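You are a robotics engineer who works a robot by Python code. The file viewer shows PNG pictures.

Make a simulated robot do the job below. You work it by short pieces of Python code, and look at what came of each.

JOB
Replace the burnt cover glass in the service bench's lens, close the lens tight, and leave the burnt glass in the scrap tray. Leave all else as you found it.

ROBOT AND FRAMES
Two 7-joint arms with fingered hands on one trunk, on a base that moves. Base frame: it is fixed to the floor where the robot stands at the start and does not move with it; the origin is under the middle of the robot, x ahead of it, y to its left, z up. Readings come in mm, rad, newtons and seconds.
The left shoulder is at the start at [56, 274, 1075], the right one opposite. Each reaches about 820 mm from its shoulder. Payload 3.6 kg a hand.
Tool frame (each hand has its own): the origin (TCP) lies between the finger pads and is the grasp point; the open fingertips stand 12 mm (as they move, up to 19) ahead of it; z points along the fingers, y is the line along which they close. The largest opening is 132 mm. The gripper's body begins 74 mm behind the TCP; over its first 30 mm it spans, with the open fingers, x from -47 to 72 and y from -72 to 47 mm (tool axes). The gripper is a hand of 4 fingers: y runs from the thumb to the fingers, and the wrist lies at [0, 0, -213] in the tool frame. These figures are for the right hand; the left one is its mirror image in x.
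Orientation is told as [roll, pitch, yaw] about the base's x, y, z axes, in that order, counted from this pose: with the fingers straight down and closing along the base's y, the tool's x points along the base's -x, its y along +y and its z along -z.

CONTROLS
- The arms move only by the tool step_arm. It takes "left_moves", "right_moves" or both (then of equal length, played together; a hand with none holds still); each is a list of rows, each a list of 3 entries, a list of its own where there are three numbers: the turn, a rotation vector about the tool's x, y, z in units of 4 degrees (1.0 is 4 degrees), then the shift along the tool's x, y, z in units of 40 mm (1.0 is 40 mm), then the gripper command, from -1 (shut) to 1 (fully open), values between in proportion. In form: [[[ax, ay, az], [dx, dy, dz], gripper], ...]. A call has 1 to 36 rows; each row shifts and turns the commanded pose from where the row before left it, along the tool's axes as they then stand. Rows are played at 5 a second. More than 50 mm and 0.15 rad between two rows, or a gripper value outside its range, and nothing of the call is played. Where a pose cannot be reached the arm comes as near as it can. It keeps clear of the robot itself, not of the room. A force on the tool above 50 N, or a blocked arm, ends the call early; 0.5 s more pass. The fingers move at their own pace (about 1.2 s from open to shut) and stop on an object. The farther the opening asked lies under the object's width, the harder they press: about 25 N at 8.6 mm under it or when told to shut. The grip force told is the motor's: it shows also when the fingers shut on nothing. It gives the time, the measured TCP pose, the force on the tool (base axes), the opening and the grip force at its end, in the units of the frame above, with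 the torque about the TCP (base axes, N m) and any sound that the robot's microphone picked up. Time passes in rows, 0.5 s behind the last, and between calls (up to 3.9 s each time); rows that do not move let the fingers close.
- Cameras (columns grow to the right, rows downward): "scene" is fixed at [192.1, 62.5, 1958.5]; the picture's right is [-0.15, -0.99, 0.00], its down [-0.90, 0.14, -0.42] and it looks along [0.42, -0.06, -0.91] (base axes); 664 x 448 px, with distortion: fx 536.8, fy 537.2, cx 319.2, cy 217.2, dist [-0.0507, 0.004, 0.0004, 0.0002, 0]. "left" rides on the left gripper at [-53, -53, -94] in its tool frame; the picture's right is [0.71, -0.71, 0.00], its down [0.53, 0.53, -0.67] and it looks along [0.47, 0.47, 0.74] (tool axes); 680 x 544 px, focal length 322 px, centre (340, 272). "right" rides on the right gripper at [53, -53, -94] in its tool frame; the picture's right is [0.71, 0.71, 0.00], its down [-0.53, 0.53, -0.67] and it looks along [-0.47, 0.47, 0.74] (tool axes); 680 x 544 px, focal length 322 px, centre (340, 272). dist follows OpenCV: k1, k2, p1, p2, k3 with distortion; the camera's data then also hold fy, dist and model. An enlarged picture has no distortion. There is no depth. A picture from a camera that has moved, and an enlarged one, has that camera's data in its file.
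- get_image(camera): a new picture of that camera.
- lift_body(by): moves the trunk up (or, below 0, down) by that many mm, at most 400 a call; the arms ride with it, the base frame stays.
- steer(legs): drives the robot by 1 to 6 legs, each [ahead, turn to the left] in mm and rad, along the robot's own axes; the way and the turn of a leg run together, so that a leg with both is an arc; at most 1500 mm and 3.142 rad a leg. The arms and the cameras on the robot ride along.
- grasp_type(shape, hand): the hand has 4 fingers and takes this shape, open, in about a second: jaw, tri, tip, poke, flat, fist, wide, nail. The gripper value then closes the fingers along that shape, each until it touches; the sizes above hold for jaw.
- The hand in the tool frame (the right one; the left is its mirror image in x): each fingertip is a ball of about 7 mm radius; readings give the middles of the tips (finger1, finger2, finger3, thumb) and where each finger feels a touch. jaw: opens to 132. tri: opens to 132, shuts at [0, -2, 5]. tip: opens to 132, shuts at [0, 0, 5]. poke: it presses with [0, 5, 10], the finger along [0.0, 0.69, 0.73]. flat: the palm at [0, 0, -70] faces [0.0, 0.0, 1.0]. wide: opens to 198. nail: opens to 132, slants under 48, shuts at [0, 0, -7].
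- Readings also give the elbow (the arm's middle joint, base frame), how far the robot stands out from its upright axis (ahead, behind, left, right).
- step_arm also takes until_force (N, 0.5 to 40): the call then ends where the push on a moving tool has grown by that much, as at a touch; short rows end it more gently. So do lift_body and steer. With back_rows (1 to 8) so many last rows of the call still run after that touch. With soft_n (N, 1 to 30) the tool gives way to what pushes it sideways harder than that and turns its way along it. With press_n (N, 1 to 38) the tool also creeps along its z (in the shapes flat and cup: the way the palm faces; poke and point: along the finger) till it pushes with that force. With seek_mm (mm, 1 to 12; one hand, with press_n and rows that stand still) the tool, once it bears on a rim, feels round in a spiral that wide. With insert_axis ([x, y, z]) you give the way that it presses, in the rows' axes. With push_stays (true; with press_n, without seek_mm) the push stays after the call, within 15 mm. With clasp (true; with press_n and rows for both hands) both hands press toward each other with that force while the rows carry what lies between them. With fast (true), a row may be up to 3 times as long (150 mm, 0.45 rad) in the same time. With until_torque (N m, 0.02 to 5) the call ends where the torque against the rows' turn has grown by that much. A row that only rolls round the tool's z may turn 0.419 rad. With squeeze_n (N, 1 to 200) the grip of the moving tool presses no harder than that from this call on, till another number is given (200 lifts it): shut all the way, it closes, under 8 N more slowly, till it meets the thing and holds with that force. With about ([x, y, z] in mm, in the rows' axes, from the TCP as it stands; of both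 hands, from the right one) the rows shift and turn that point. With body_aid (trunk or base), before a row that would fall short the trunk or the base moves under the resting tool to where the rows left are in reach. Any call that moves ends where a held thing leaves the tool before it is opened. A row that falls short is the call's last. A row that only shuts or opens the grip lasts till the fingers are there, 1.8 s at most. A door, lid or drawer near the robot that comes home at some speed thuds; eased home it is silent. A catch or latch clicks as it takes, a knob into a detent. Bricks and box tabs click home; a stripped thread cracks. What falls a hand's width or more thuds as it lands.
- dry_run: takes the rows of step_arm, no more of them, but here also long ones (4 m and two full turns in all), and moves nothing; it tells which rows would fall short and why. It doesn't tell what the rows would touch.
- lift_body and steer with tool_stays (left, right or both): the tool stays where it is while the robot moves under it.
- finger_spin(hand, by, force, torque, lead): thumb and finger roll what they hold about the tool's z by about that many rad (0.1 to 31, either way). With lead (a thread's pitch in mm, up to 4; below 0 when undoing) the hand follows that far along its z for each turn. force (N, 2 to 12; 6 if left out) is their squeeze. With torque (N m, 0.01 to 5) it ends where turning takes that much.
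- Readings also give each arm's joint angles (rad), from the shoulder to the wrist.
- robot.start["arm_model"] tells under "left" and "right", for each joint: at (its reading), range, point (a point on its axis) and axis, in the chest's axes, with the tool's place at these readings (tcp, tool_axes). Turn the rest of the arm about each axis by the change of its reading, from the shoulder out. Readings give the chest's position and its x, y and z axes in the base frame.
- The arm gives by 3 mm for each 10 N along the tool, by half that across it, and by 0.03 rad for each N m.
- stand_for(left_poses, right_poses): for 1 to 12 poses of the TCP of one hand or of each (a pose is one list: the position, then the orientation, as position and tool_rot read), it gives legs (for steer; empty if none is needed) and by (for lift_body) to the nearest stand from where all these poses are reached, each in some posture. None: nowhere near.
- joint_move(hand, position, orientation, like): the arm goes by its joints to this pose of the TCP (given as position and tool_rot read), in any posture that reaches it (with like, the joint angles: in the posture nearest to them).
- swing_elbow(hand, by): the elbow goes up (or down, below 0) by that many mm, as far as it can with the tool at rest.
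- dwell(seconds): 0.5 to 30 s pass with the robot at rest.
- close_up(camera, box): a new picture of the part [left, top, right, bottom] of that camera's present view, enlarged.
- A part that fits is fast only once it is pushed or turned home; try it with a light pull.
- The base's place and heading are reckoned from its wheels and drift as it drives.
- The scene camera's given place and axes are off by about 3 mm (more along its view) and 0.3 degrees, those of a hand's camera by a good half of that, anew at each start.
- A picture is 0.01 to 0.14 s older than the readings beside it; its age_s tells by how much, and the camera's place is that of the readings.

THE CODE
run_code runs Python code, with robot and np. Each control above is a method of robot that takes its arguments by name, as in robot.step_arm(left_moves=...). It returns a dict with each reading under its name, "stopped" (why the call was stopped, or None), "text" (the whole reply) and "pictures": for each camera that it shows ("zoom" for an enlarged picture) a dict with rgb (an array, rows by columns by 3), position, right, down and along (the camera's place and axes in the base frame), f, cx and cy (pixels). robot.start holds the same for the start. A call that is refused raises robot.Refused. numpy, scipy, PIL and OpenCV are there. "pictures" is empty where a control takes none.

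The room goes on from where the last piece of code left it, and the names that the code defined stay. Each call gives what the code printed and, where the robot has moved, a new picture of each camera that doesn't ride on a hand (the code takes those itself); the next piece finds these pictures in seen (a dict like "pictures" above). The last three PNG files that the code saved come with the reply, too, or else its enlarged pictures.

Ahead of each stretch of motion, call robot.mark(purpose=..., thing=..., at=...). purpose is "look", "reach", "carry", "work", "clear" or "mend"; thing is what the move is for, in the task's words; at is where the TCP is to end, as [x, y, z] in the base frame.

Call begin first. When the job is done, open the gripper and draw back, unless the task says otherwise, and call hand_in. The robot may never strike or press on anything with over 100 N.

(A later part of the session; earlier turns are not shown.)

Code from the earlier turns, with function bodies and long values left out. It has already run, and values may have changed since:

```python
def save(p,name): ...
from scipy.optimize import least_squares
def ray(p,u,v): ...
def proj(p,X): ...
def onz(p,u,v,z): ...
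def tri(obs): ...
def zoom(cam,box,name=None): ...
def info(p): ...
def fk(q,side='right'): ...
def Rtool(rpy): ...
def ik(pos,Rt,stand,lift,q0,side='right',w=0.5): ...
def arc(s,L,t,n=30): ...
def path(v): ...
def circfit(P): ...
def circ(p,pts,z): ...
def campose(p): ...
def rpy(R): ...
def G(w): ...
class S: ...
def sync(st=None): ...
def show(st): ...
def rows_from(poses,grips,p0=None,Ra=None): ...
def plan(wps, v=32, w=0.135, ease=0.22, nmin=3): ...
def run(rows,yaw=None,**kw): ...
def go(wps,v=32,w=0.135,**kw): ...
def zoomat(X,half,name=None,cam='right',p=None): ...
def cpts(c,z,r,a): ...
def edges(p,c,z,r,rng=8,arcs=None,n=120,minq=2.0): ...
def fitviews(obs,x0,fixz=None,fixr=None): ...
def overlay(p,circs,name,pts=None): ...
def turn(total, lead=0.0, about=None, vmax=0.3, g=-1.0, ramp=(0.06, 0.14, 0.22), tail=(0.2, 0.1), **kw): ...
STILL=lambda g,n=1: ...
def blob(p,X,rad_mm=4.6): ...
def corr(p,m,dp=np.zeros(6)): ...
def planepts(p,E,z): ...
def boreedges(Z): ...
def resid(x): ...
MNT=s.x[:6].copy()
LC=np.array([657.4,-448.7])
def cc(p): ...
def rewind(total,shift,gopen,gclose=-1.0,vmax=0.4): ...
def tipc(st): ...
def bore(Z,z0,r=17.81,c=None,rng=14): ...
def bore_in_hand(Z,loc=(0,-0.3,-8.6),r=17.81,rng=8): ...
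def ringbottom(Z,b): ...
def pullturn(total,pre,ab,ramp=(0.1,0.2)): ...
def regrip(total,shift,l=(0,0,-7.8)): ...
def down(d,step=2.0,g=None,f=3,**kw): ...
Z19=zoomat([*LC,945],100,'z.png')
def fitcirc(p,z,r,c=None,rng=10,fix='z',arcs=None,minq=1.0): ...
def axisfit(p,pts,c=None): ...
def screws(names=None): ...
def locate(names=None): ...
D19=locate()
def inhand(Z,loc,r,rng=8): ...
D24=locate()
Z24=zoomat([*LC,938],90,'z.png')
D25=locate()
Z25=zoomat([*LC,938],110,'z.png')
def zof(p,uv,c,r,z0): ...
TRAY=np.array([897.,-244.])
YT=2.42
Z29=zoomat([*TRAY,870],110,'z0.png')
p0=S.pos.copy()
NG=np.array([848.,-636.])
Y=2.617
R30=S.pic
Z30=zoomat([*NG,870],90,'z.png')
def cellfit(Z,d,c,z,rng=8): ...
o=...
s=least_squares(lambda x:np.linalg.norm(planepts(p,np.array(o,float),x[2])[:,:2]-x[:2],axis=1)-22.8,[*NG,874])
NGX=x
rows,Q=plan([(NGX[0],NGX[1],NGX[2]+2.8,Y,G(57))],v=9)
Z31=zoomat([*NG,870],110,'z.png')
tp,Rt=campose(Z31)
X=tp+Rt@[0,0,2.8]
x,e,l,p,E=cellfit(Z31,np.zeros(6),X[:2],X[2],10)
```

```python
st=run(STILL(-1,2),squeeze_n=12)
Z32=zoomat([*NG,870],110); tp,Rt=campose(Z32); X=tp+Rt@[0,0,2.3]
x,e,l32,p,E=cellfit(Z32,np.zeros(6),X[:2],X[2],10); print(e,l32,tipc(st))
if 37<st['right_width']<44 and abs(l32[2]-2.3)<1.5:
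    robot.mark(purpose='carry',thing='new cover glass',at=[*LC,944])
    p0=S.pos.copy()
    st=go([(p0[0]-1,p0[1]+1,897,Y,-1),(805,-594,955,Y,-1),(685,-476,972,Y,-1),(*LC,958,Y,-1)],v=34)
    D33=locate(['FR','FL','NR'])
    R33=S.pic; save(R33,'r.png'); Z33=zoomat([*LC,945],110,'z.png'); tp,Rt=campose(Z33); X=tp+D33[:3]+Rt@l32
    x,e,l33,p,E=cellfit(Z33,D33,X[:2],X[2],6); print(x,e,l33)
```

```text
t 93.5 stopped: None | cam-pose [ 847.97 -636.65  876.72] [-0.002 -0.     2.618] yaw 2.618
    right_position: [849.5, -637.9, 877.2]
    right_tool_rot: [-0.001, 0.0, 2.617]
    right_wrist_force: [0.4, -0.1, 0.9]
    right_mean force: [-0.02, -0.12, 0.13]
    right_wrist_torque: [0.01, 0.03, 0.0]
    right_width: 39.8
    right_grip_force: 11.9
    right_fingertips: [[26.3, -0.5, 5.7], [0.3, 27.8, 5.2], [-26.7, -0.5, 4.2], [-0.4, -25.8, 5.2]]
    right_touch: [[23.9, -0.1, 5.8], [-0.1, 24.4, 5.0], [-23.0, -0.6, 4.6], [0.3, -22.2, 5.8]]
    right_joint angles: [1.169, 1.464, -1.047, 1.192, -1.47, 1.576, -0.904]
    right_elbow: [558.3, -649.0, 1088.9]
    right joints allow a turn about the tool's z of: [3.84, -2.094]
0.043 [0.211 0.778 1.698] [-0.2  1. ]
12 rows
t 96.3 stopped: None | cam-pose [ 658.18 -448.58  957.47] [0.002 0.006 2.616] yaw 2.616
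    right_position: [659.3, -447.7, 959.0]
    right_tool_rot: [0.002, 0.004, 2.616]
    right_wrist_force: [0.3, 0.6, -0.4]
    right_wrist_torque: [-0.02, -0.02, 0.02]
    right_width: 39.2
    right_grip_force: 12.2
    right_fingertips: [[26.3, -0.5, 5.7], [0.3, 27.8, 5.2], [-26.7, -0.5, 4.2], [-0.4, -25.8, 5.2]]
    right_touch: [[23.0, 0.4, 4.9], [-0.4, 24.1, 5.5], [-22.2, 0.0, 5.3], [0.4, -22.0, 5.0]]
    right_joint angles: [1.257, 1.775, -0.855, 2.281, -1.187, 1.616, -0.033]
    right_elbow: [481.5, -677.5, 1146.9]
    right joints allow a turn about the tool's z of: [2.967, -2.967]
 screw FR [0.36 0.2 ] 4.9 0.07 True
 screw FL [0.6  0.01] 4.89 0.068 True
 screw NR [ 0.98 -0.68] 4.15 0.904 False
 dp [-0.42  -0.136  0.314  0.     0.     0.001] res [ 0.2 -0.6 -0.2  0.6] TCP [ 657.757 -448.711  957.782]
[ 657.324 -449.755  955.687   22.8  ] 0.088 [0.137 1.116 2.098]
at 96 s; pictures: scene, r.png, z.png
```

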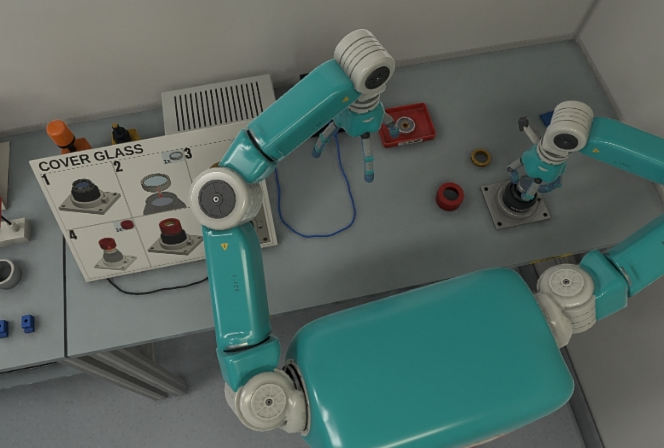

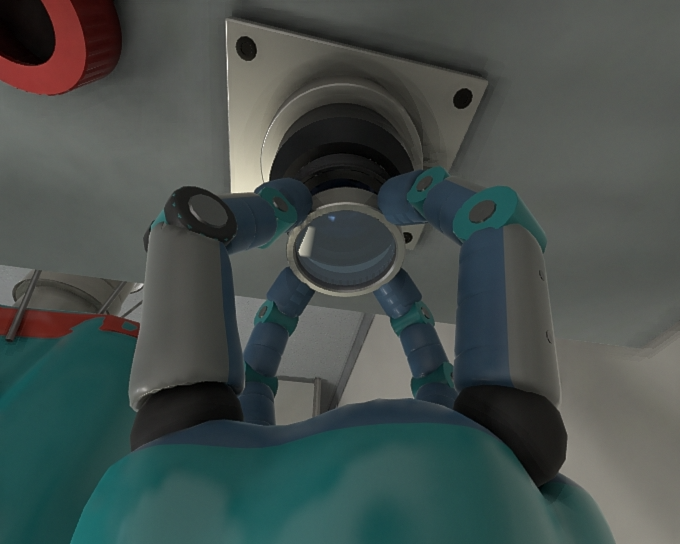

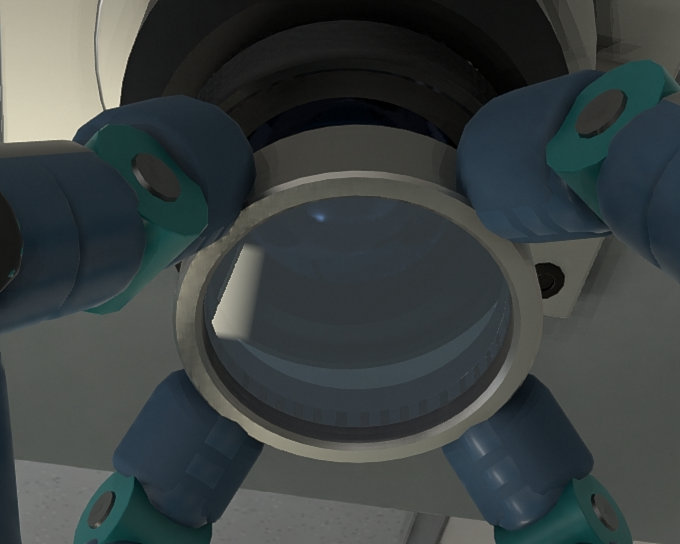

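```python
LS=np.array([657.3,-448.7]); lcell=np.array([0.17,0.95,1.9])
S.pos=S.pos+D33[:3]; T=np.r_[LS,946.2]-Rtool([0,0,Y])@lcell
st=go([(*T,Y,-1)],v=5)
D34=locate(['FR','FL','NR']); Z34=zoomat([*LC,940],110,'z.png'); tp,Rt=campose(Z34); X=tp+D34[:3]+Rt@lcell
print('cell by grip',X); x,e,l34,p,E=cellfit(Z34,D34,X[:2],X[2],5); print(x,e,l34)
g=(np.clip(np.asarray(Z34['rgb'],float)/255*2.2,0,1)**0.7*255).astype(np.uint8); q=dict(p); q['rgb']=g
overlay(q,[(LS,933,25.5),(LS,933,23.6)],'z2.png')
```

```text
4 rows
t 97.4 stopped: None | cam-pose [ 656.83 -446.36  948.29] [-0.001  0.003  2.616] yaw 2.616
    right_position: [659.2, -447.3, 948.6]
    right_tool_rot: [0.002, 0.003, 2.616]
    right_wrist_force: [0.4, 0.2, -0.4]
    right_wrist_torque: [0.04, -0.03, 0.04]
    right_width: 39.2
    right_grip_force: 12.3
    right_fingertips: [[26.3, -0.5, 5.7], [0.3, 27.8, 5.2], [-26.7, -0.5, 4.2], [-0.4, -25.8, 5.2]]
    right_touch: [[23.2, -0.3, 4.0], [-0.3, 24.4, 5.6], [-23.7, 0.7, 4.7], [-0.3, -22.6, 4.7]]
    right_joint angles: [1.236, 1.772, -0.866, 2.293, -1.21, 1.592, -0.03]
    right_elbow: [484.8, -678.6, 1147.6]
    right joints allow a turn about the tool's z of: [2.967, -2.967]
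 screw FR [-1.03  1.51] 4.93 0.071 True
 screw FL [-0.95  1.72] 4.92 0.067 True
 screw NR [-0.44  1.99] 5.12 1.245 False
 dp [ 0.927 -1.645 -0.3   -0.    -0.     0.   ] res [ 0.1 -0.3  0.1  0.2] TCP [ 657.757 -448.002  947.995]
cell by grip [ 657.433 -448.91   946.094]
[ 657.491 -448.865  946.091   22.8  ] 0.068 [0.199 0.882 1.904]
at 97 s; pictures: scene, z.png, z2.png
```

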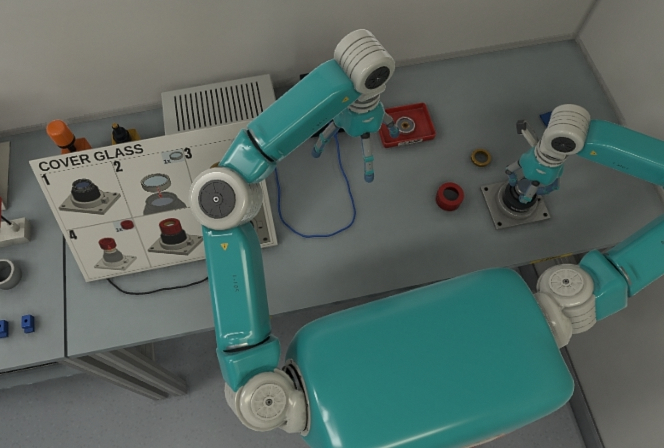

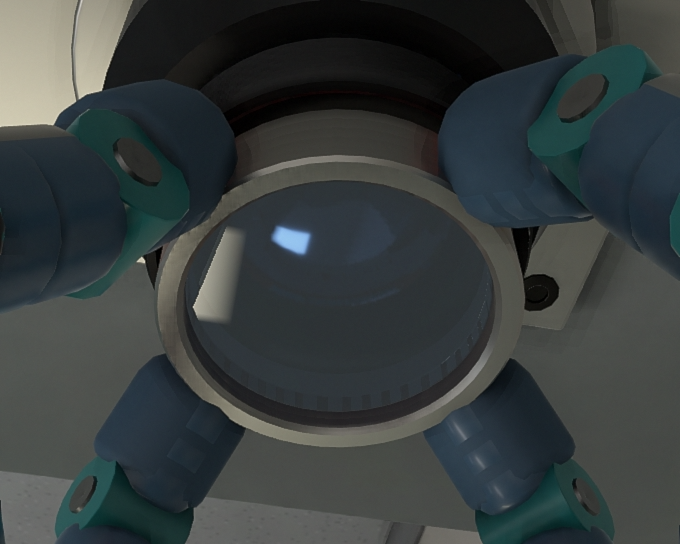

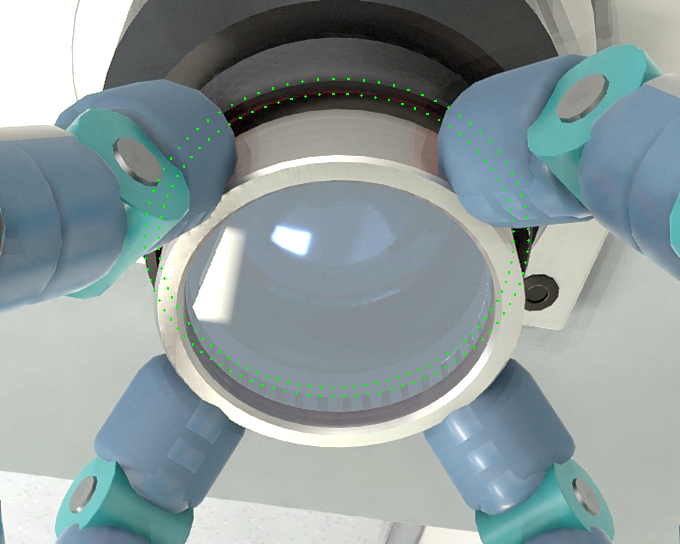

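```python
st=down(8,1.0,f=3)
D35=locate(['FR','FL','NR']); Z35=zoomat([*LC,940],110,'z.png'); tp,Rt=campose(Z35); X=tp+D35[:3]+Rt@lcell
print('cell by grip',X); x,e,l35,p,E=cellfit(Z35,D35,X[:2],X[2],5); print(x,e,l35)
```

```text
t 99.0 stopped: stopped in row 5 (right hand): the force on the tool changed by as much as was asked; the commanded pose now lies on the row's line, as far along as the tool got | cam-pose [ 658.86 -447.26  944.81] [-0.001  0.003  2.617] yaw 2.617
    right_position: [659.1, -448.0, 946.4]
    right_tool_rot: [0.002, 0.003, 2.616]
    right_wrist_force: [0.5, -0.7, 2.4]
    right_wrist_torque: [0.04, 0.05, 0.01]
    right_width: 39.6
    right_grip_force: 11.8
    right_fingertips: [[26.3, -0.5, 5.7], [0.3, 27.8, 5.2], [-25.4, 0.3, 4.3], [-0.4, -25.8, 5.2]]
    right_touch: [[23.1, 0.3, 4.8], [0.1, 24.1, 4.5], [-22.7, 1.0, 6.0], [0.0, -22.6, 6.0]]
    right_joint angles: [1.229, 1.772, -0.867, 2.295, -1.215, 1.585, -0.03]
    right_elbow: [483.7, -674.8, 1145.8]
    right joints allow a turn about the tool's z of: [2.967, -2.967]
    stopped in row 5 (right hand): the force on the tool changed by as much as was asked; the commanded pose now lies on the row's line, as far along as the tool got
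 screw FR [1.14 0.94] 4.91 0.07 True
 screw FL [1.18 0.61] 4.9 0.07 True
 screw NR [1.79 0.96] 4.88 0.909 False
 dp [-1.06  -0.712  0.496 -0.     0.     0.   ] res [ 0.1  0.  -0.   0.1] TCP [ 657.798 -447.968  945.31 ]
cell by grip [ 657.475 -448.878  943.41 ]
[ 657.744 -448.794  943.687   22.8  ] 0.052 [0.361 0.742 1.623]
at 99 s; pictures: scene, z.png
```

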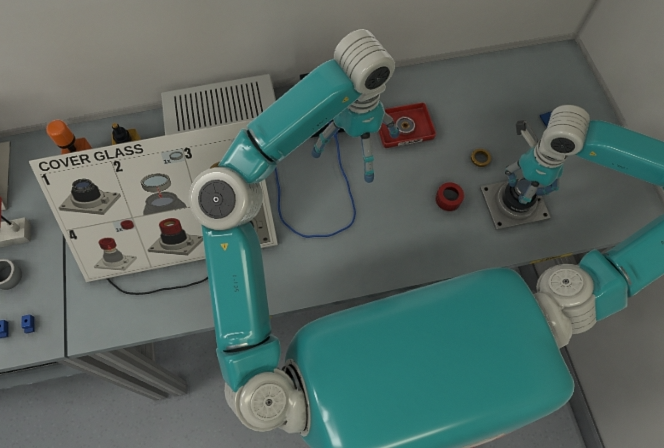

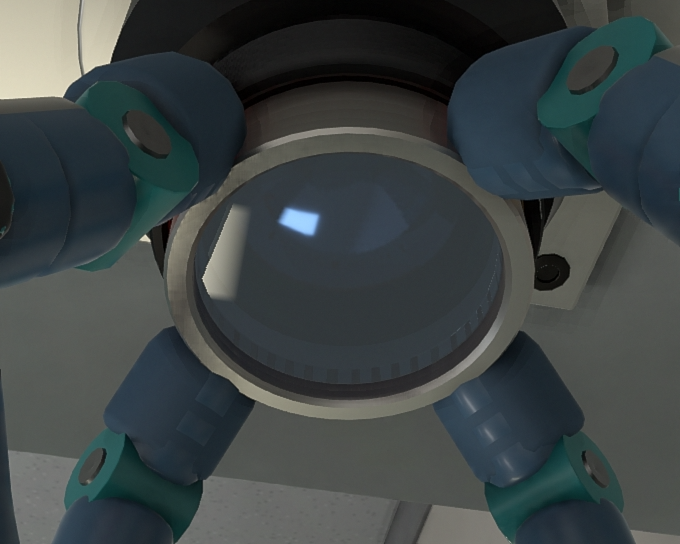

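```python
robot.mark(purpose='clear',thing='new cover glass',at=[*LC,965])
p0=S.pos.copy()
rows,Q=plan([(p0[0],p0[1],p0[2]+20,Y,G(62))],v=10)
for r_ in rows: r_[2]=G(62)
st=run(STILL(G(58))+rows)
D36=locate(['FR','FL','NR']); Z36=zoomat([*LC,938],90,'z.png')
x,e,l,p,E=cellfit(Z36,D36,LS,942.3,8); print(x,e,l); CELL=x
overlay(p,[(x[:2],x[2],22.8)],'z2.png',E)
```

```text
t 101.3 stopped: None | cam-pose [ 659.08 -447.61  966.2 ] [ 0.004 -0.005  2.618] yaw 2.618
    right_position: [658.2, -447.7, 965.5]
    right_tool_rot: [0.003, -0.005, 2.617]
    right_wrist_force: [1.0, -0.1, 0.7]
    right_wrist_torque: [0.01, 0.03, 0.01]
    right_width: 61.2
    right_grip_force: 0.0
    right_fingertips: [[36.7, 0.0, 5.2], [0.1, 37.0, 5.1], [-36.9, 0.5, 4.8], [0.1, -37.6, 6.2]]
    right_joint angles: [1.265, 1.766, -0.84, 2.262, -1.166, 1.644, -0.035]
    right_elbow: [483.9, -677.0, 1147.8]
    right joints allow a turn about the tool's z of: [2.967, -2.967]
 screw FR [0.78 0.18] 4.94 0.069 True
 screw FL [0.71 0.85] 4.92 0.066 True
 screw NR [ 0.01 -0.02] 4.96 0.101 True
 dp [-0.935 -0.62  -1.257  0.    -0.    -0.   ] res [ 0.2  0.3  0.   0.2 -0.2 -0.7] TCP [ 658.148 -448.228  964.945]
[ 657.775 -448.673  942.153   22.8  ] 0.023 [ 0.016  0.473 22.795]
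at 101 s; pictures: scene, z.png, z2.png
```

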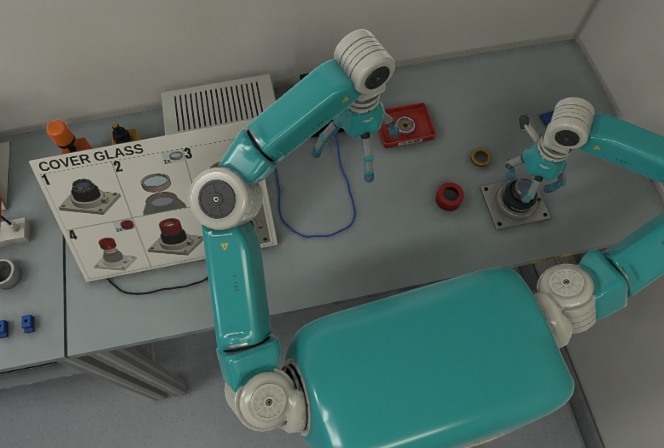

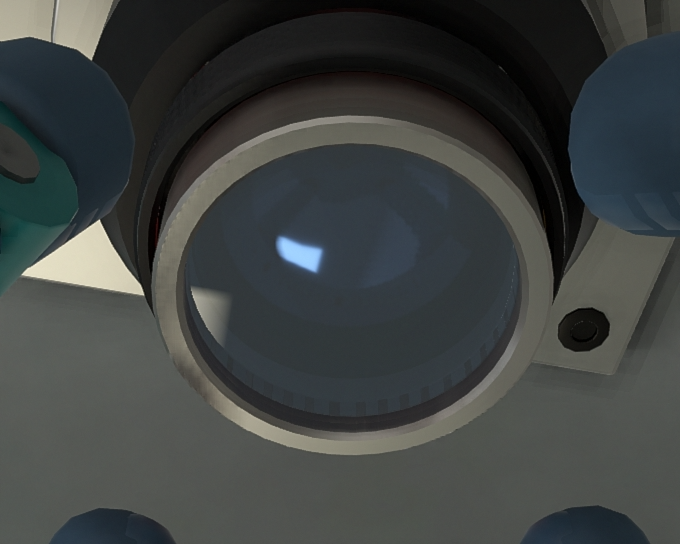

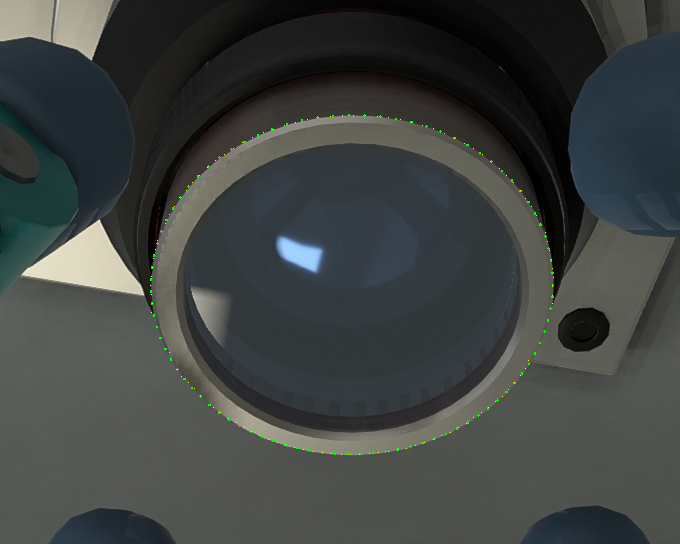

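```python
RP=np.array([784.3,-402.5])
robot.mark(purpose='reach',thing='brass ring',at=[*RP,873])
st=go([(700,-433,968,Y,G(62)),(772,-406,930,Y,G(62)),(*RP,889,Y,G(60))],v=30)
Z37=zoomat([*RP,870],100,'z.png'); p=cc(Z37)
x,e,E=fitcirc(p,870.5,16.4,c=RP,rng=16,fix='r'); print(x,e,(x[:3]-S.pos)@S.R); overlay(p,[(x[:2],x[2],16.4)],'z.png',E); RX=x
```

```text
8 rows
t 103.3 stopped: None | cam-pose [ 783.02 -401.2   887.92] [-0.008  0.003  2.618] yaw 2.618
    right_position: [784.2, -402.9, 890.6]
    right_tool_rot: [-0.006, 0.001, 2.616]
    right_wrist_force: [0.0, -0.2, 0.9]
    right_wrist_torque: [-0.01, -0.01, 0.0]
    right_width: 61.1
    right_grip_force: 0.0
    right_fingertips: [[36.7, 0.0, 5.2], [0.1, 37.0, 5.1], [-36.9, 0.5, 4.8], [0.1, -37.6, 6.2]]
    right_joint angles: [1.236, 1.319, -0.963, 1.861, -1.497, 1.648, -0.087]
    right_elbow: [594.5, -617.8, 1076.5]
    right joints allow a turn about the tool's z of: [2.967, -2.793]
[ 782.78  -400.817  869.308   16.4  ] 0.012 [-0.459 -0.067 18.616]
at 103 s; pictures: scene, z.png
```

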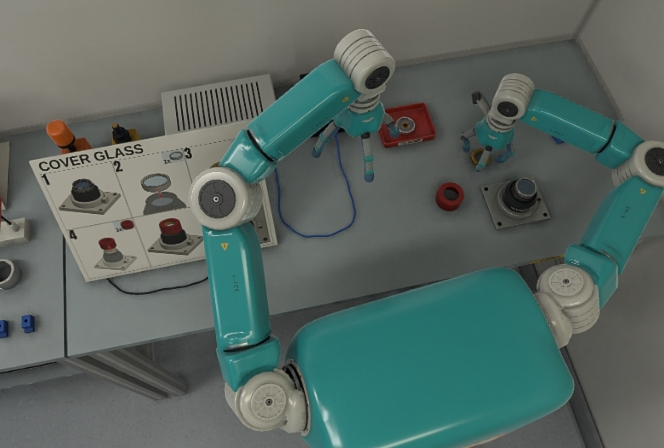

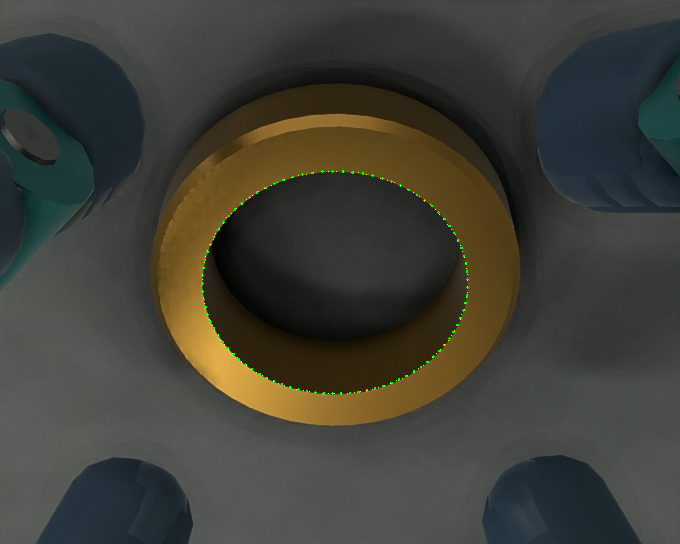

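```python
rows,Q=plan([(RX[0],RX[1],RX[2]+2.3,Y,G(57))],v=7)
st=run(rows)
Z38=zoomat([*RP,870],110); l38,e=inhand(Z38,(0,0,2.3),16.4,rng=14); print(l38,e)
if 1.2<l38[2]<3.0 and np.hypot(*l38[:2])<2:
    st=run(STILL(-1,2),squeeze_n=12)
    Z39=zoomat([*RP,870],110,'z.png'); l39,e=inhand(Z39,l38,16.4,rng=14); print(l39,e,tipc(st))
```

```text
t 104.6 stopped: None | cam-pose [ 783.66 -401.12  872.78] [ 0.003 -0.002  2.617] yaw 2.617
    right_position: [784.3, -401.5, 873.7]
    right_tool_rot: [0.005, -0.004, 2.618]
    right_wrist_force: [-0.4, -0.7, 0.7]
    right_wrist_torque: [-0.01, -0.01, -0.02]
    right_width: 57.2
    right_grip_force: 0.0
    right_fingertips: [[36.0, 0.2, 5.1], [0.1, 36.4, 4.4], [-36.0, -0.4, 5.6], [-0.5, -36.5, 5.8]]
    right_joint angles: [1.211, 1.304, -0.979, 1.859, -1.522, 1.63, -0.084]
    right_elbow: [598.2, -621.4, 1069.8]
    right joints allow a turn about the tool's z of: [2.967, -2.793]
[0.683 0.494 2.471] 0.011
t 106.1 stopped: None | cam-pose [ 783.5  -401.36  872.57] [ 0.004 -0.001  2.617] yaw 2.617
    right_position: [784.2, -401.7, 873.5]
    right_tool_rot: [0.007, -0.002, 2.618]
    right_wrist_force: [0.4, -0.5, 0.6]
    right_mean force: [-0.01, -0.01, 0.56]
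    right_wrist_torque: [-0.04, 0.05, 0.02]
    right_width: 38.9
    right_grip_force: 8.9
    right_fingertips: [[27.3, -0.2, 5.4], [0.3, 27.5, 4.4], [-25.8, -0.1, 4.4], [-0.7, -24.9, 5.3]]
    right_touch: [[22.9, -0.8, 4.9], [1.2, 23.7, 6.0], [-22.0, 1.0, 5.1], [0.6, -20.2, 6.0]]
    right_joint angles: [1.211, 1.304, -0.979, 1.859, -1.522, 1.63, -0.084]
    right_elbow: [598.2, -621.4, 1069.8]
    right joints allow a turn about the tool's z of: [2.967, -2.793]
[0.302 1.706 2.233] 0.011 [0.75 1.3 ]
at 106 s; pictures: scene, z.png
```

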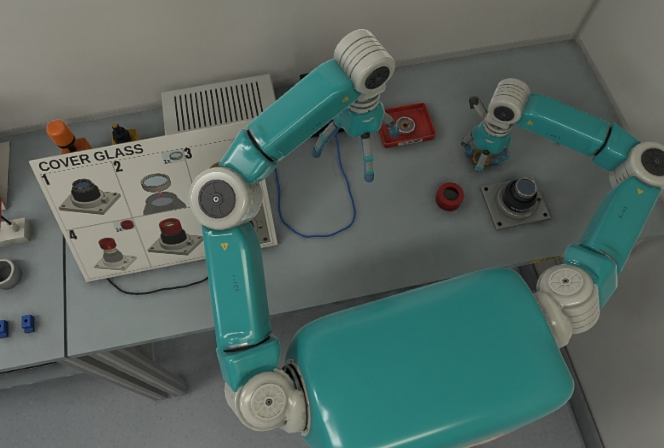

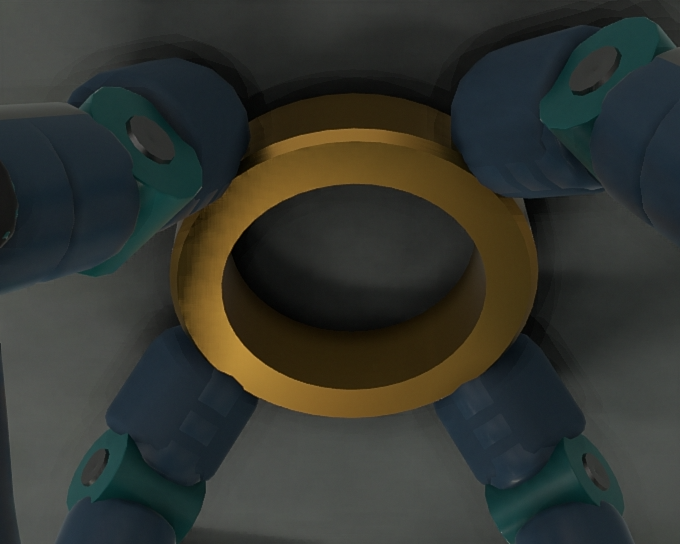

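```python
def soften(k=0.4):
    e=rpy(S.R); S.R=Rtool([e[0]*k,e[1]*k,e[2]])
RT=np.array([657.65,-448.7])
robot.mark(purpose='carry',thing='brass ring',at=[*RT,953])
p0=S.pos.copy(); T=np.r_[RT,961]-Rtool([0,0,Y])@l39; soften()
st=go([(p0[0]-1,p0[1],893,Y,-1),(760,-411,955,Y,-1),(682,-440,976,Y,-1),(*T,Y,-1)],v=28)
D40=locate(['FR','FL','NR']); Z40=zoomat([*LC,950],110,'z.png'); l40,e=inhand(Z40,l39,16.4); print(l40,e,S.pos+D40[:3]+S.R@l40)
```

```text
10 rows
t 108.6 stopped: None | cam-pose [ 657.64 -447.55  962.11] [ 0.005 -0.001  2.616] yaw 2.616
    right_position: [658.7, -446.2, 963.3]
    right_tool_rot: [0.007, -0.002, 2.618]
    right_wrist_force: [0.2, -0.5, -1.2]
    right_wrist_torque: [0.01, -0.01, 0.0]
    right_width: 38.9
    right_grip_force: 12.1
    right_fingertips: [[27.3, -0.2, 5.4], [0.3, 27.5, 4.4], [-25.8, -0.1, 4.4], [-0.7, -24.9, 5.3]]
    right_touch: [[22.9, 0.1, 5.1], [0.6, 24.1, 5.9], [-22.3, 0.4, 5.3], [0.6, -20.7, 5.1]]
    right_joint angles: [1.216, 1.758, -0.805, 2.269, -1.182, 1.639, -0.028]
    right_elbow: [484.7, -676.0, 1150.4]
    right joints allow a turn about the tool's z of: [2.967, -2.967]
 screw FR [-0.6   0.34] 4.91 0.07 True
 screw FL [-0.51  0.2 ] 4.89 0.064 True
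 screw NR [ 0.02 -0.65] 4.15 0.886 False
 dp [ 0.581 -0.263  0.214  0.    -0.     0.   ] res [ 0.1 -0.2 -0.1  0.2] TCP [ 658.224 -447.811  962.322]
[0.379 1.495 1.993] 0.021 [ 657.795 -449.3    960.335]
at 109 s; pictures: scene, z.png
```

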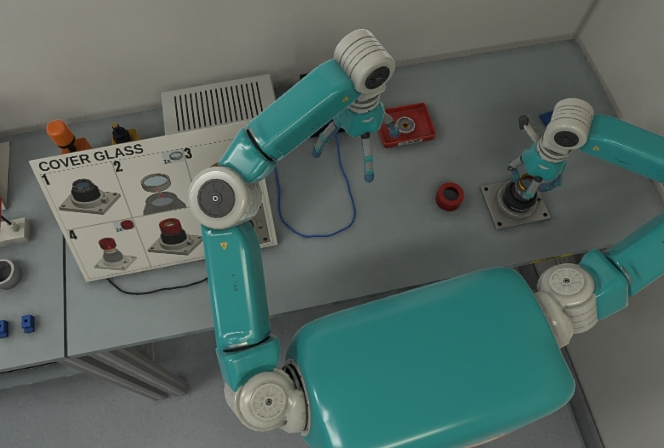

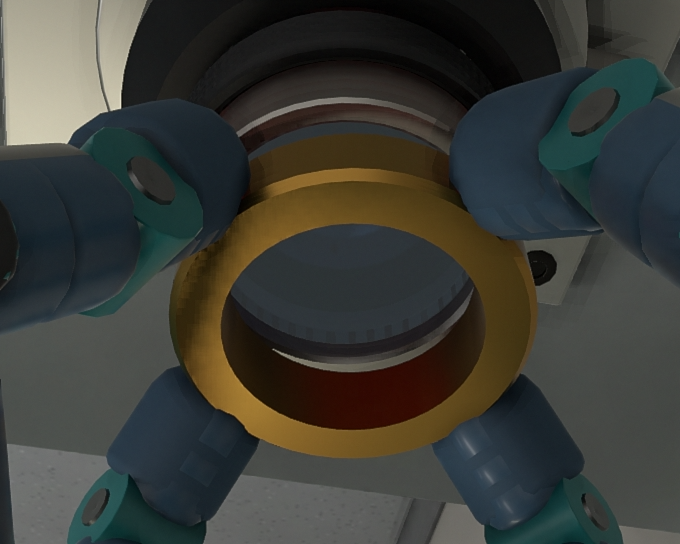

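```python
d=S.R.T@np.array([-0.1,0.6,0])
rows=[[[0,0,0],[d[0]*k/40,d[1]*k/40,z/40],-1.0] for k,z in ((.6,1.5),(.4,2),(0,2),(0,1.5),(0,1),(0,1),(0,1),(0,1),(0,1),(0,1))]
st=run(rows,until_force=3)
D41=locate(['FR','FL','NR']); Z41=zoomat([*LC,945],110,'z.png'); l41,e=inhand(Z41,l40,16.4); print(l41,e,S.pos+D41[:3]+S.R@l41)
```

```text
t 111.1 stopped: stopped in row 10 (right hand): the force on the tool changed by as much as was asked; the commanded pose now lies on the row's line, as far along as the tool got | cam-pose [ 657.75 -446.54  953.3 ] [ 0.005 -0.002  2.617] yaw 2.617
    right_position: [659.1, -446.9, 954.4]
    right_tool_rot: [0.005, -0.002, 2.618]
    right_wrist_force: [-0.9, 0.1, -0.2]
    right_wrist_torque: [0.02, 0.02, -0.01]
    right_width: 38.9
    right_grip_force: 12.0
    right_fingertips: [[27.3, -0.2, 5.4], [0.3, 27.5, 4.4], [-25.8, -0.1, 4.4], [-0.7, -24.9, 5.3]]
    right_touch: [[23.0, -0.2, 4.4], [-0.1, 24.3, 4.5], [-21.8, -0.5, 4.9], [0.0, -21.1, 4.4]]
    right_joint angles: [1.196, 1.756, -0.813, 2.281, -1.203, 1.614, -0.024]
    right_elbow: [484.5, -677.0, 1148.0]
    right joints allow a turn about the tool's z of: [2.967, -2.967]
    stopped in row 10 (right hand): the force on the tool changed by as much as was asked; the commanded pose now lies on the row's line, as far along as the tool got
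 screw FR [-0.29  0.43] 4.93 0.071 True
 screw FL [-0.26  0.55] 4.91 0.07 True
 screw NR [-0.25 -0.42] 4.45 0.738 False
 dp [ 0.241 -0.511 -0.17  -0.    -0.     0.   ] res [ 0.  -0.1  0.   0.1] TCP [ 657.991 -447.05   953.128]
[0.396 1.52  1.883] 0.016 [ 657.563 -448.571  951.253]
at 111 s; pictures: scene, z.png
```

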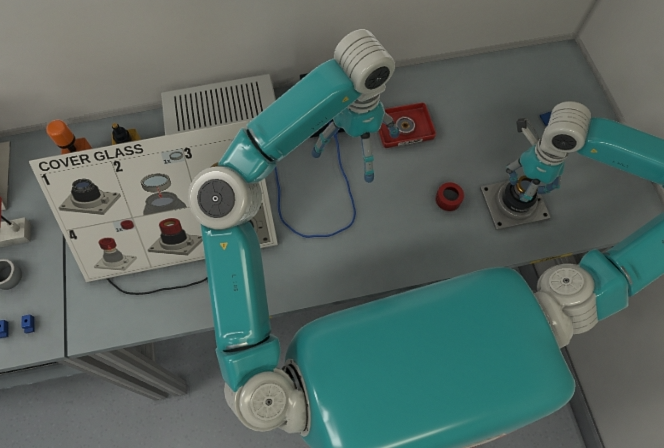

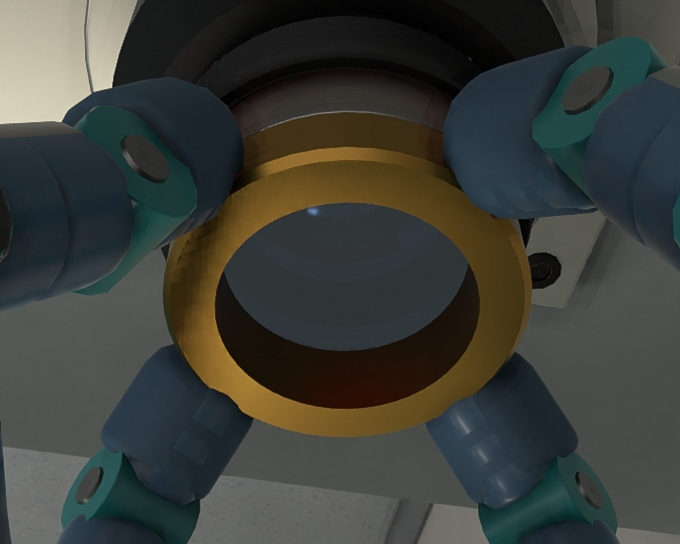

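```python
robot.mark(purpose='clear',thing='brass ring',at=[*LC,975])
p0=S.pos.copy(); soften()
rows,Q=plan([(p0[0],p0[1],p0[2]+22,Y,G(66))],v=11)
for r_ in rows: r_[2]=G(66)
st=run(STILL(G(58))+rows)
D42=locate(['FR','FL','NR']); Z42=zoomat([*LC,945],100,'z.png'); p=corr(Z42,MNT,D42)
x,e,E=fitcirc(p,951.1,16.4,rng=10,fix='r'); print(x,e)
print('was',fitcirc(corr(Z19,MNT,D19),951.1,16.4,rng=10,fix='r')[:2])
```

```text
t 113.4 stopped: None | cam-pose [ 658.21 -446.77  973.8 ] [ 0.003 -0.002  2.615] yaw 2.615
    right_position: [658.8, -447.5, 973.9]
    right_tool_rot: [0.007, -0.002, 2.618]
    right_wrist_force: [-0.8, 0.1, 0.2]
    right_wrist_torque: [0.03, 0.02, 0.02]
    right_width: 64.1
    right_grip_force: 0.1
    right_fingertips: [[39.8, -0.3, 5.2], [0.0, 39.1, 5.4], [-38.6, -0.9, 5.3], [-0.8, -38.5, 6.2]]
    right_joint angles: [1.236, 1.752, -0.782, 2.255, -1.159, 1.672, -0.024]
    right_elbow: [484.5, -676.5, 1148.9]
    right joints allow a turn about the tool's z of: [2.967, -2.967]
 screw FR [0.38 0.37] 4.9 0.069 True
 screw FL [0.56 0.47] 4.89 0.065 True
 screw NR [0.16 0.3 ] 4.84 0.211 False
 dp [-0.482 -0.48  -0.139  0.     0.     0.001] res [ 0.1 -0.5 -0.   0.5] TCP [ 657.726 -447.247  973.658]
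[ 657.452 -448.73   951.193   16.4  ] 0.012
was (array([ 657.309, -448.629,  950.991,   16.4  ]), 0.013)
at 113 s; pictures: scene, z.png
```

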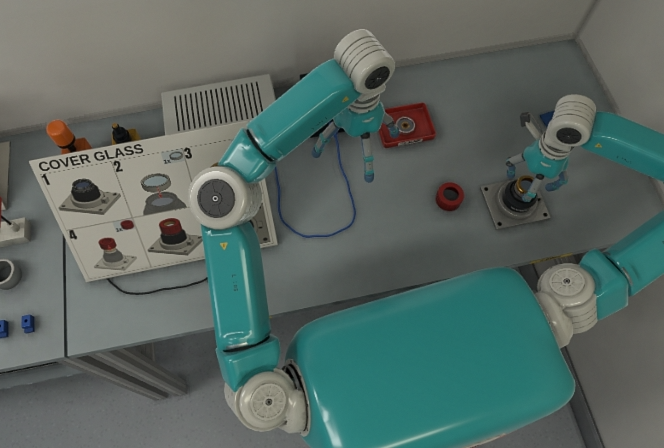

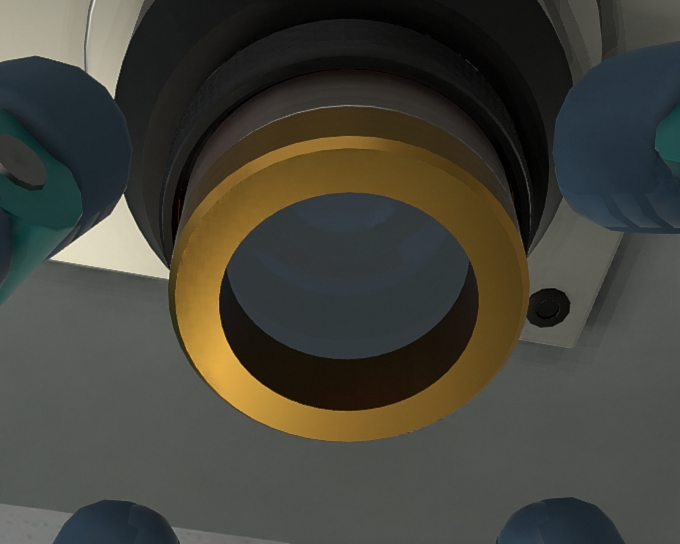

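```python
CP=np.array([689.8,-300.9]); YC=4.05
robot.mark(purpose='reach',thing='lens cap',at=[*CP,880])
soften()
st=go([(670,-392,977,3.05,G(72)),(687,-313,945,3.7,G(80)),(*CP,908,YC,G(80))],v=28,w=0.145)
Z43=zoomat([*CP,885],120,'z.png'); p=cc(Z43)
x,e,E=fitcirc(p,888.5,17.81,c=CP,rng=16,fix='r'); print(x,e,(x[:3]-S.pos)@S.R); overlay(p,[(x[:2],x[2],17.81)],'z.png',E); CX=x
```

```text
12 rows
t 116.1 stopped: None | cam-pose [ 688.12 -301.1   908.66] [-0.005 -0.001 -2.229] yaw 4.055
    right_position: [689.3, -301.6, 909.1]
    right_tool_rot: [-0.003, -0.001, -2.232]
    right_wrist_force: [0.0, 0.1, 0.0]
    right_wrist_torque: [-0.01, 0.03, 0.0]
    right_width: 79.2
    right_grip_force: 0.2
    right_fingertips: [[45.8, -0.4, 4.9], [0.5, 45.6, 5.3], [-45.5, 0.5, 5.5], [0.1, -45.7, 4.6]]
    right_joint angles: [1.304, 1.14, -0.922, 2.182, -1.45, 1.728, -1.018]
    right_elbow: [629.1, -580.3, 1075.9]
    right joints allow a turn about the tool's z of: [4.014, -1.92]
[ 688.772 -299.849  888.778   17.81 ] 0.017 [ 1.394 -0.15  19.885]
at 116 s; pictures: scene, z.png
```

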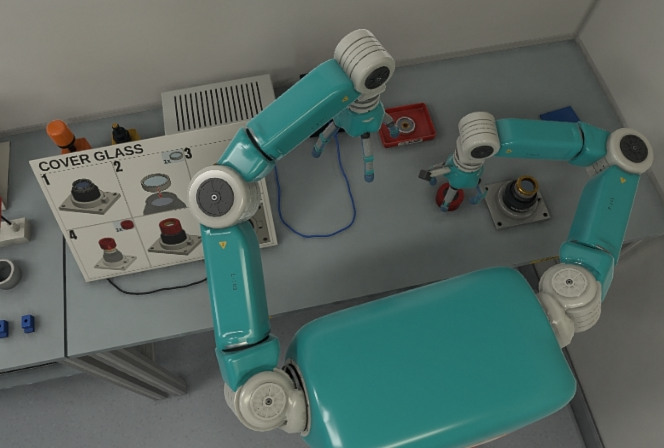

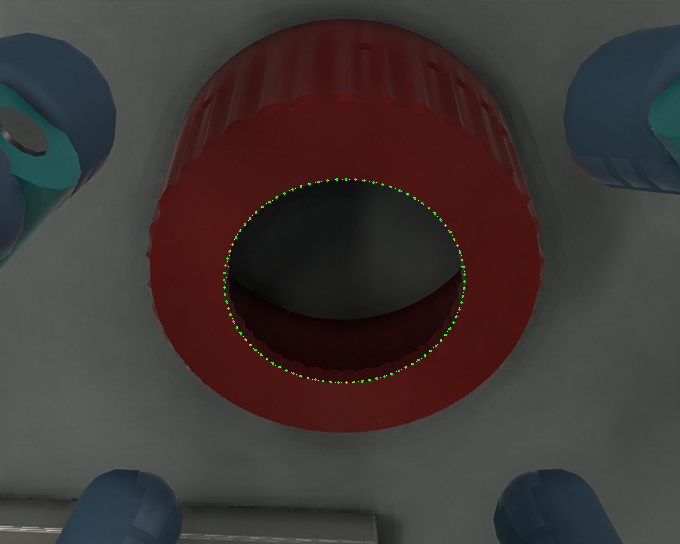

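```python
soften(0.6)
rows,Q=plan([(CX[0],CX[1],CX[2]-8.2,YC,G(74))],v=13)
st=run(rows+STILL(-1,2),squeeze_n=200)
Z44=zoomat([*CP,880],130); l44,e=inhand(Z44,(0,0.5,-8.2),17.81,rng=14); print(l44,e,tipc(st))
if 52<st['right_width']<60:
    robot.mark(purpose='carry',thing='lens cap',at=[*LC,949])
    YL=5.47; p0=S.pos.copy(); T=np.r_[LC,992]-Rtool([0,0,YL])@l44; soften()
    st=go([(p0[0],p0[1]-1,900,YC+0.03,-1),(684,-332,968,4.55,-1),(665,-418,995,5.1,-1),(T[0],T[1],980,YL,-1)],v=28,w=0.145)
    D45=locate(); R45=S.pic; save(R45,'r.png'); Z45=zoomat([*LC,965],130,'z.png'); l45,e=inhand(Z45,l44,17.81); print(l45,e,S.pos+D45[:3]+S.R@l45)
```

```text
t 119.0 stopped: None | cam-pose [ 690.21 -298.71  880.4 ] [ 0.003  0.004 -2.242] yaw 4.041
    right_position: [691.2, -299.0, 882.5]
    right_tool_rot: [0.002, 0.002, -2.242]
    right_wrist_force: [-0.5, 0.3, 0.9]
    right_mean force: [0.2, -0.15, 0.01]
    right_wrist_torque: [-0.01, -0.03, -0.01]
    right_width: 54.5
    right_grip_force: 25.2
    right_fingertips: [[33.2, -0.3, 3.7], [-0.3, 32.9, 5.0], [-32.6, 0.0, 5.0], [-0.3, -31.8, 4.3]]
    right_touch: [[29.6, -0.1, 4.5], [0.3, 30.2, 4.9], [-31.0, -0.8, 4.5], [-0.4, -29.4, 3.6]]
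    right_joint angles: [1.251, 1.124, -0.956, 2.194, -1.531, 1.691, -1.007]
    right_elbow: [630.0, -582.3, 1058.1]
    right joints allow a turn about the tool's z of: [4.014, -1.92]
[ 0.021  0.302 -8.418] 0.022 [0.3  0.55]
13 rows
t 122.0 stopped: None | cam-pose [ 658.12 -449.84  980.49] [ 0.002  0.002 -0.811] yaw 5.472
    right_position: [658.8, -449.9, 980.2]
    right_tool_rot: [0.004, 0.001, -0.812]
    right_wrist_force: [0.4, 0.0, -0.4]
    right_wrist_torque: [0.02, -0.06, 0.02]
    right_width: 54.7
    right_grip_force: 25.2
    right_fingertips: [[33.2, -0.3, 3.7], [-0.3, 32.9, 5.0], [-32.6, 0.0, 5.0], [-0.3, -31.8, 4.3]]
    right_touch: [[28.4, 0.2, 3.7], [-0.3, 29.8, 5.1], [-29.2, 0.1, 4.9], [-0.1, -28.7, 4.4]]
    right_joint angles: [1.082, 1.731, -0.581, 2.232, -1.152, 1.726, -2.876]
    right_elbow: [490.5, -679.6, 1137.8]
    right joints allow a turn about the tool's z of: [5.934, -0.175]
 screw FR [1.87 2.29] 5.86 1.749 False
 screw FL [ 0.42 -1.01] 6.79 1.709 False
 screw NL [0.67 0.51] 4.89 0.061 True
 screw NR [0.73 0.33] 4.89 0.064 True
 dp [-0.633 -0.423 -0.311 -0.     0.    -0.   ] res [-0.1  0.1  0.  -0.2] TCP [ 657.488 -450.261  980.178]
[-0.008  0.312 -8.4  ] 0.025 [ 657.721 -450.079  988.578]
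at 122 s; pictures: scene, r.png, z.png
```

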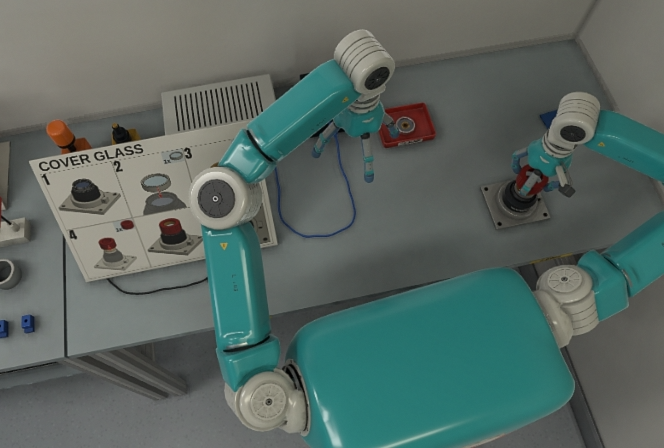

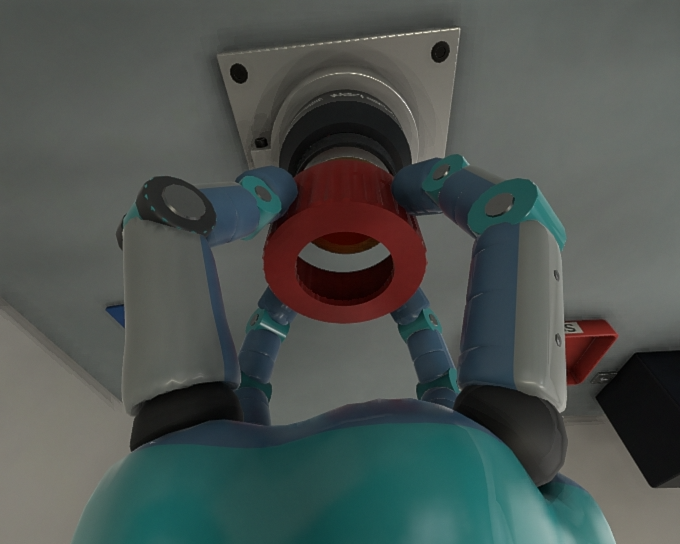

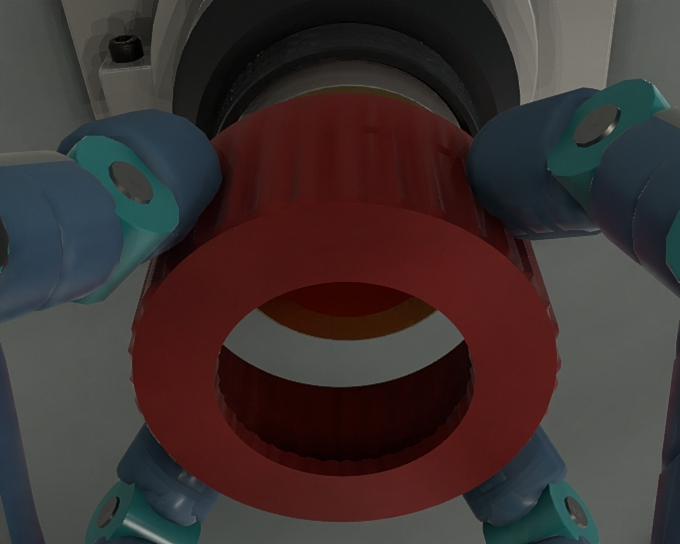

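```python
d=S.R.T@np.array([-0.3,1.35,0])
rows=[[[0,0,0],[d[0]*k/40,d[1]*k/40,z/40],-1.0] for k,z in ((.6,2),(.4,4),(0,4.5),(0,4.5),(0,4.5),(0,3.5))]
st=run(rows,until_force=3)
D46=locate(['FL','NL','NR']); Z46=zoomat([*LC,955],130,'z.png'); l46,e=inhand(Z46,l45,17.81); C46=S.pos+D46[:3]+S.R@l46; print(l46,e,C46)
```

```text
t 123.6 stopped: None | cam-pose [ 655.79 -447.43  956.87] [ 0.001  0.002 -0.815] yaw 5.468
    right_position: [657.9, -447.5, 958.1]
    right_tool_rot: [0.0, 0.001, -0.814]
    right_wrist_force: [-0.4, -0.5, -0.3]
    right_wrist_torque: [0.02, -0.03, 0.01]
    right_width: 54.7
    right_grip_force: 24.6
    right_fingertips: [[33.2, -0.3, 3.7], [-0.3, 32.9, 5.0], [-32.6, 0.0, 5.0], [-0.3, -31.8, 4.3]]
    right_touch: [[29.0, 0.4, 4.6], [-0.3, 29.6, 4.9], [-29.9, -0.6, 5.4], [-0.4, -29.2, 3.5]]
    right_joint angles: [1.028, 1.735, -0.602, 2.269, -1.199, 1.663, -2.871]
    right_elbow: [485.9, -681.0, 1134.9]
    right joints allow a turn about the tool's z of: [5.76, -0.175]
 screw FL [-2.28  0.51] 6.06 1.099 False
 screw NL [-0.99  1.56] 4.9 0.061 True
 screw NR [-1.08  1.43] 4.91 0.066 True
 dp [ 1.048 -1.437 -0.174 -0.    -0.     0.   ] res [-0.2 -0.2  0.   0.3] TCP [ 656.834 -448.867  956.694]
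[-0.004  0.322 -8.398] 0.019 [ 657.075 -448.666  965.093]
at 124 s; pictures: scene, z.png
```

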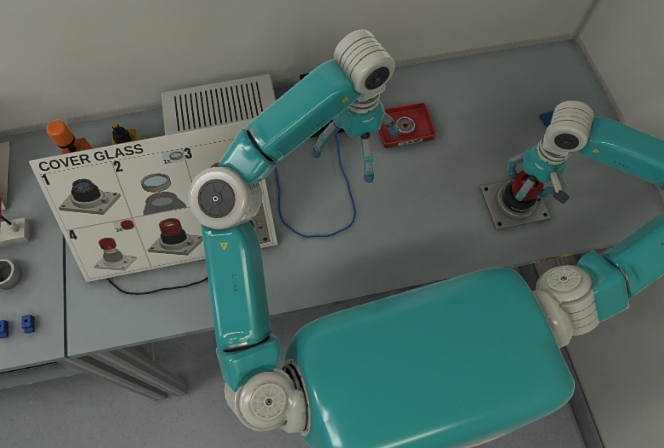

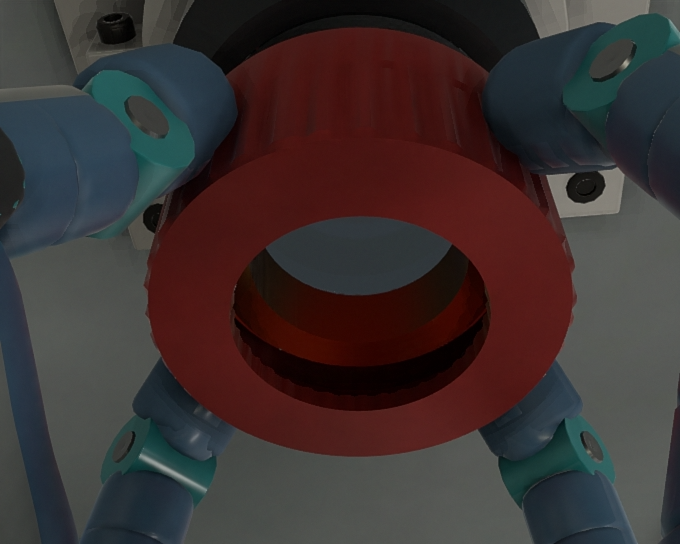

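```python
d=S.R.T@np.array([0.3,0,0])
rows=[[[0,0,0],[d[0]*k/40,d[1]*k/40,z/40],-1.0] for k,z in ((.6,1.5),(.4,2),(0,1.5),(0,1.5),(0,1),(0,1),(0,1),(0,1),(0,1),(0,1))]
st=run(rows,until_force=4)
D47=locate(['FL','NL','NR']); Z47=zoomat([*LC,948],130,'z.png'); l47,e=inhand(Z47,l45,17.81); C47=S.pos+D47[:3]+S.R@l47; print(l47,e,C47)
b=bore_in_hand(Z47,l47); print('depth to ring bottom',ringbottom(Z47,b))
```

```text
t 125.9 stopped: stopped in row 9 (right hand): the force on the tool changed by as much as was asked; the commanded pose now lies on the row's line, as far along as the tool got | cam-pose [ 656.84 -448.14  948.89] [ 0.001 -0.001 -0.815] yaw 5.469
    right_position: [658.5, -448.4, 949.9]
    right_tool_rot: [0.001, 0.004, -0.813]
    right_wrist_force: [-2.8, -0.8, 1.9]
    right_wrist_torque: [-0.01, -0.03, 0.03]
    right_width: 54.6
    right_grip_force: 25.2
    right_fingertips: [[33.2, -0.3, 3.7], [-0.3, 32.9, 5.0], [-32.6, 0.0, 5.0], [-0.3, -31.8, 4.3]]
    right_touch: [[29.0, -0.3, 4.0], [0.4, 30.0, 4.9], [-30.2, -0.6, 4.3], [-0.4, -28.8, 3.3]]
    right_joint angles: [1.009, 1.733, -0.609, 2.278, -1.216, 1.644, -2.871]
    right_elbow: [488.1, -679.7, 1131.9]
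    right joints allow a turn about the tool's z of: [5.76, -0.175]
    stopped in row 9 (right hand): the force on the tool changed by as much as was asked; the commanded pose now lies on the row's line, as far along as the tool got
 screw FL [0.04 0.42] 4.93 0.098 True
 screw NL [0.05 0.42] 4.88 0.061 True
 screw NR [-0.03  0.7 ] 4.9 0.066 True
 dp [-0.07  -0.497  0.296 -0.     0.     0.   ] res [ 0.1 -0.6  0.2  0.2 -0.4  0.3] TCP [ 656.768 -448.638  949.188]
[ 0.228  0.006 -8.801] 0.034 [ 656.605 -448.472  957.989]
depth to ring bottom (np.float64(19.59553255446633), np.float64(0.03600871263802752))
at 126 s; pictures: scene, z.png
```

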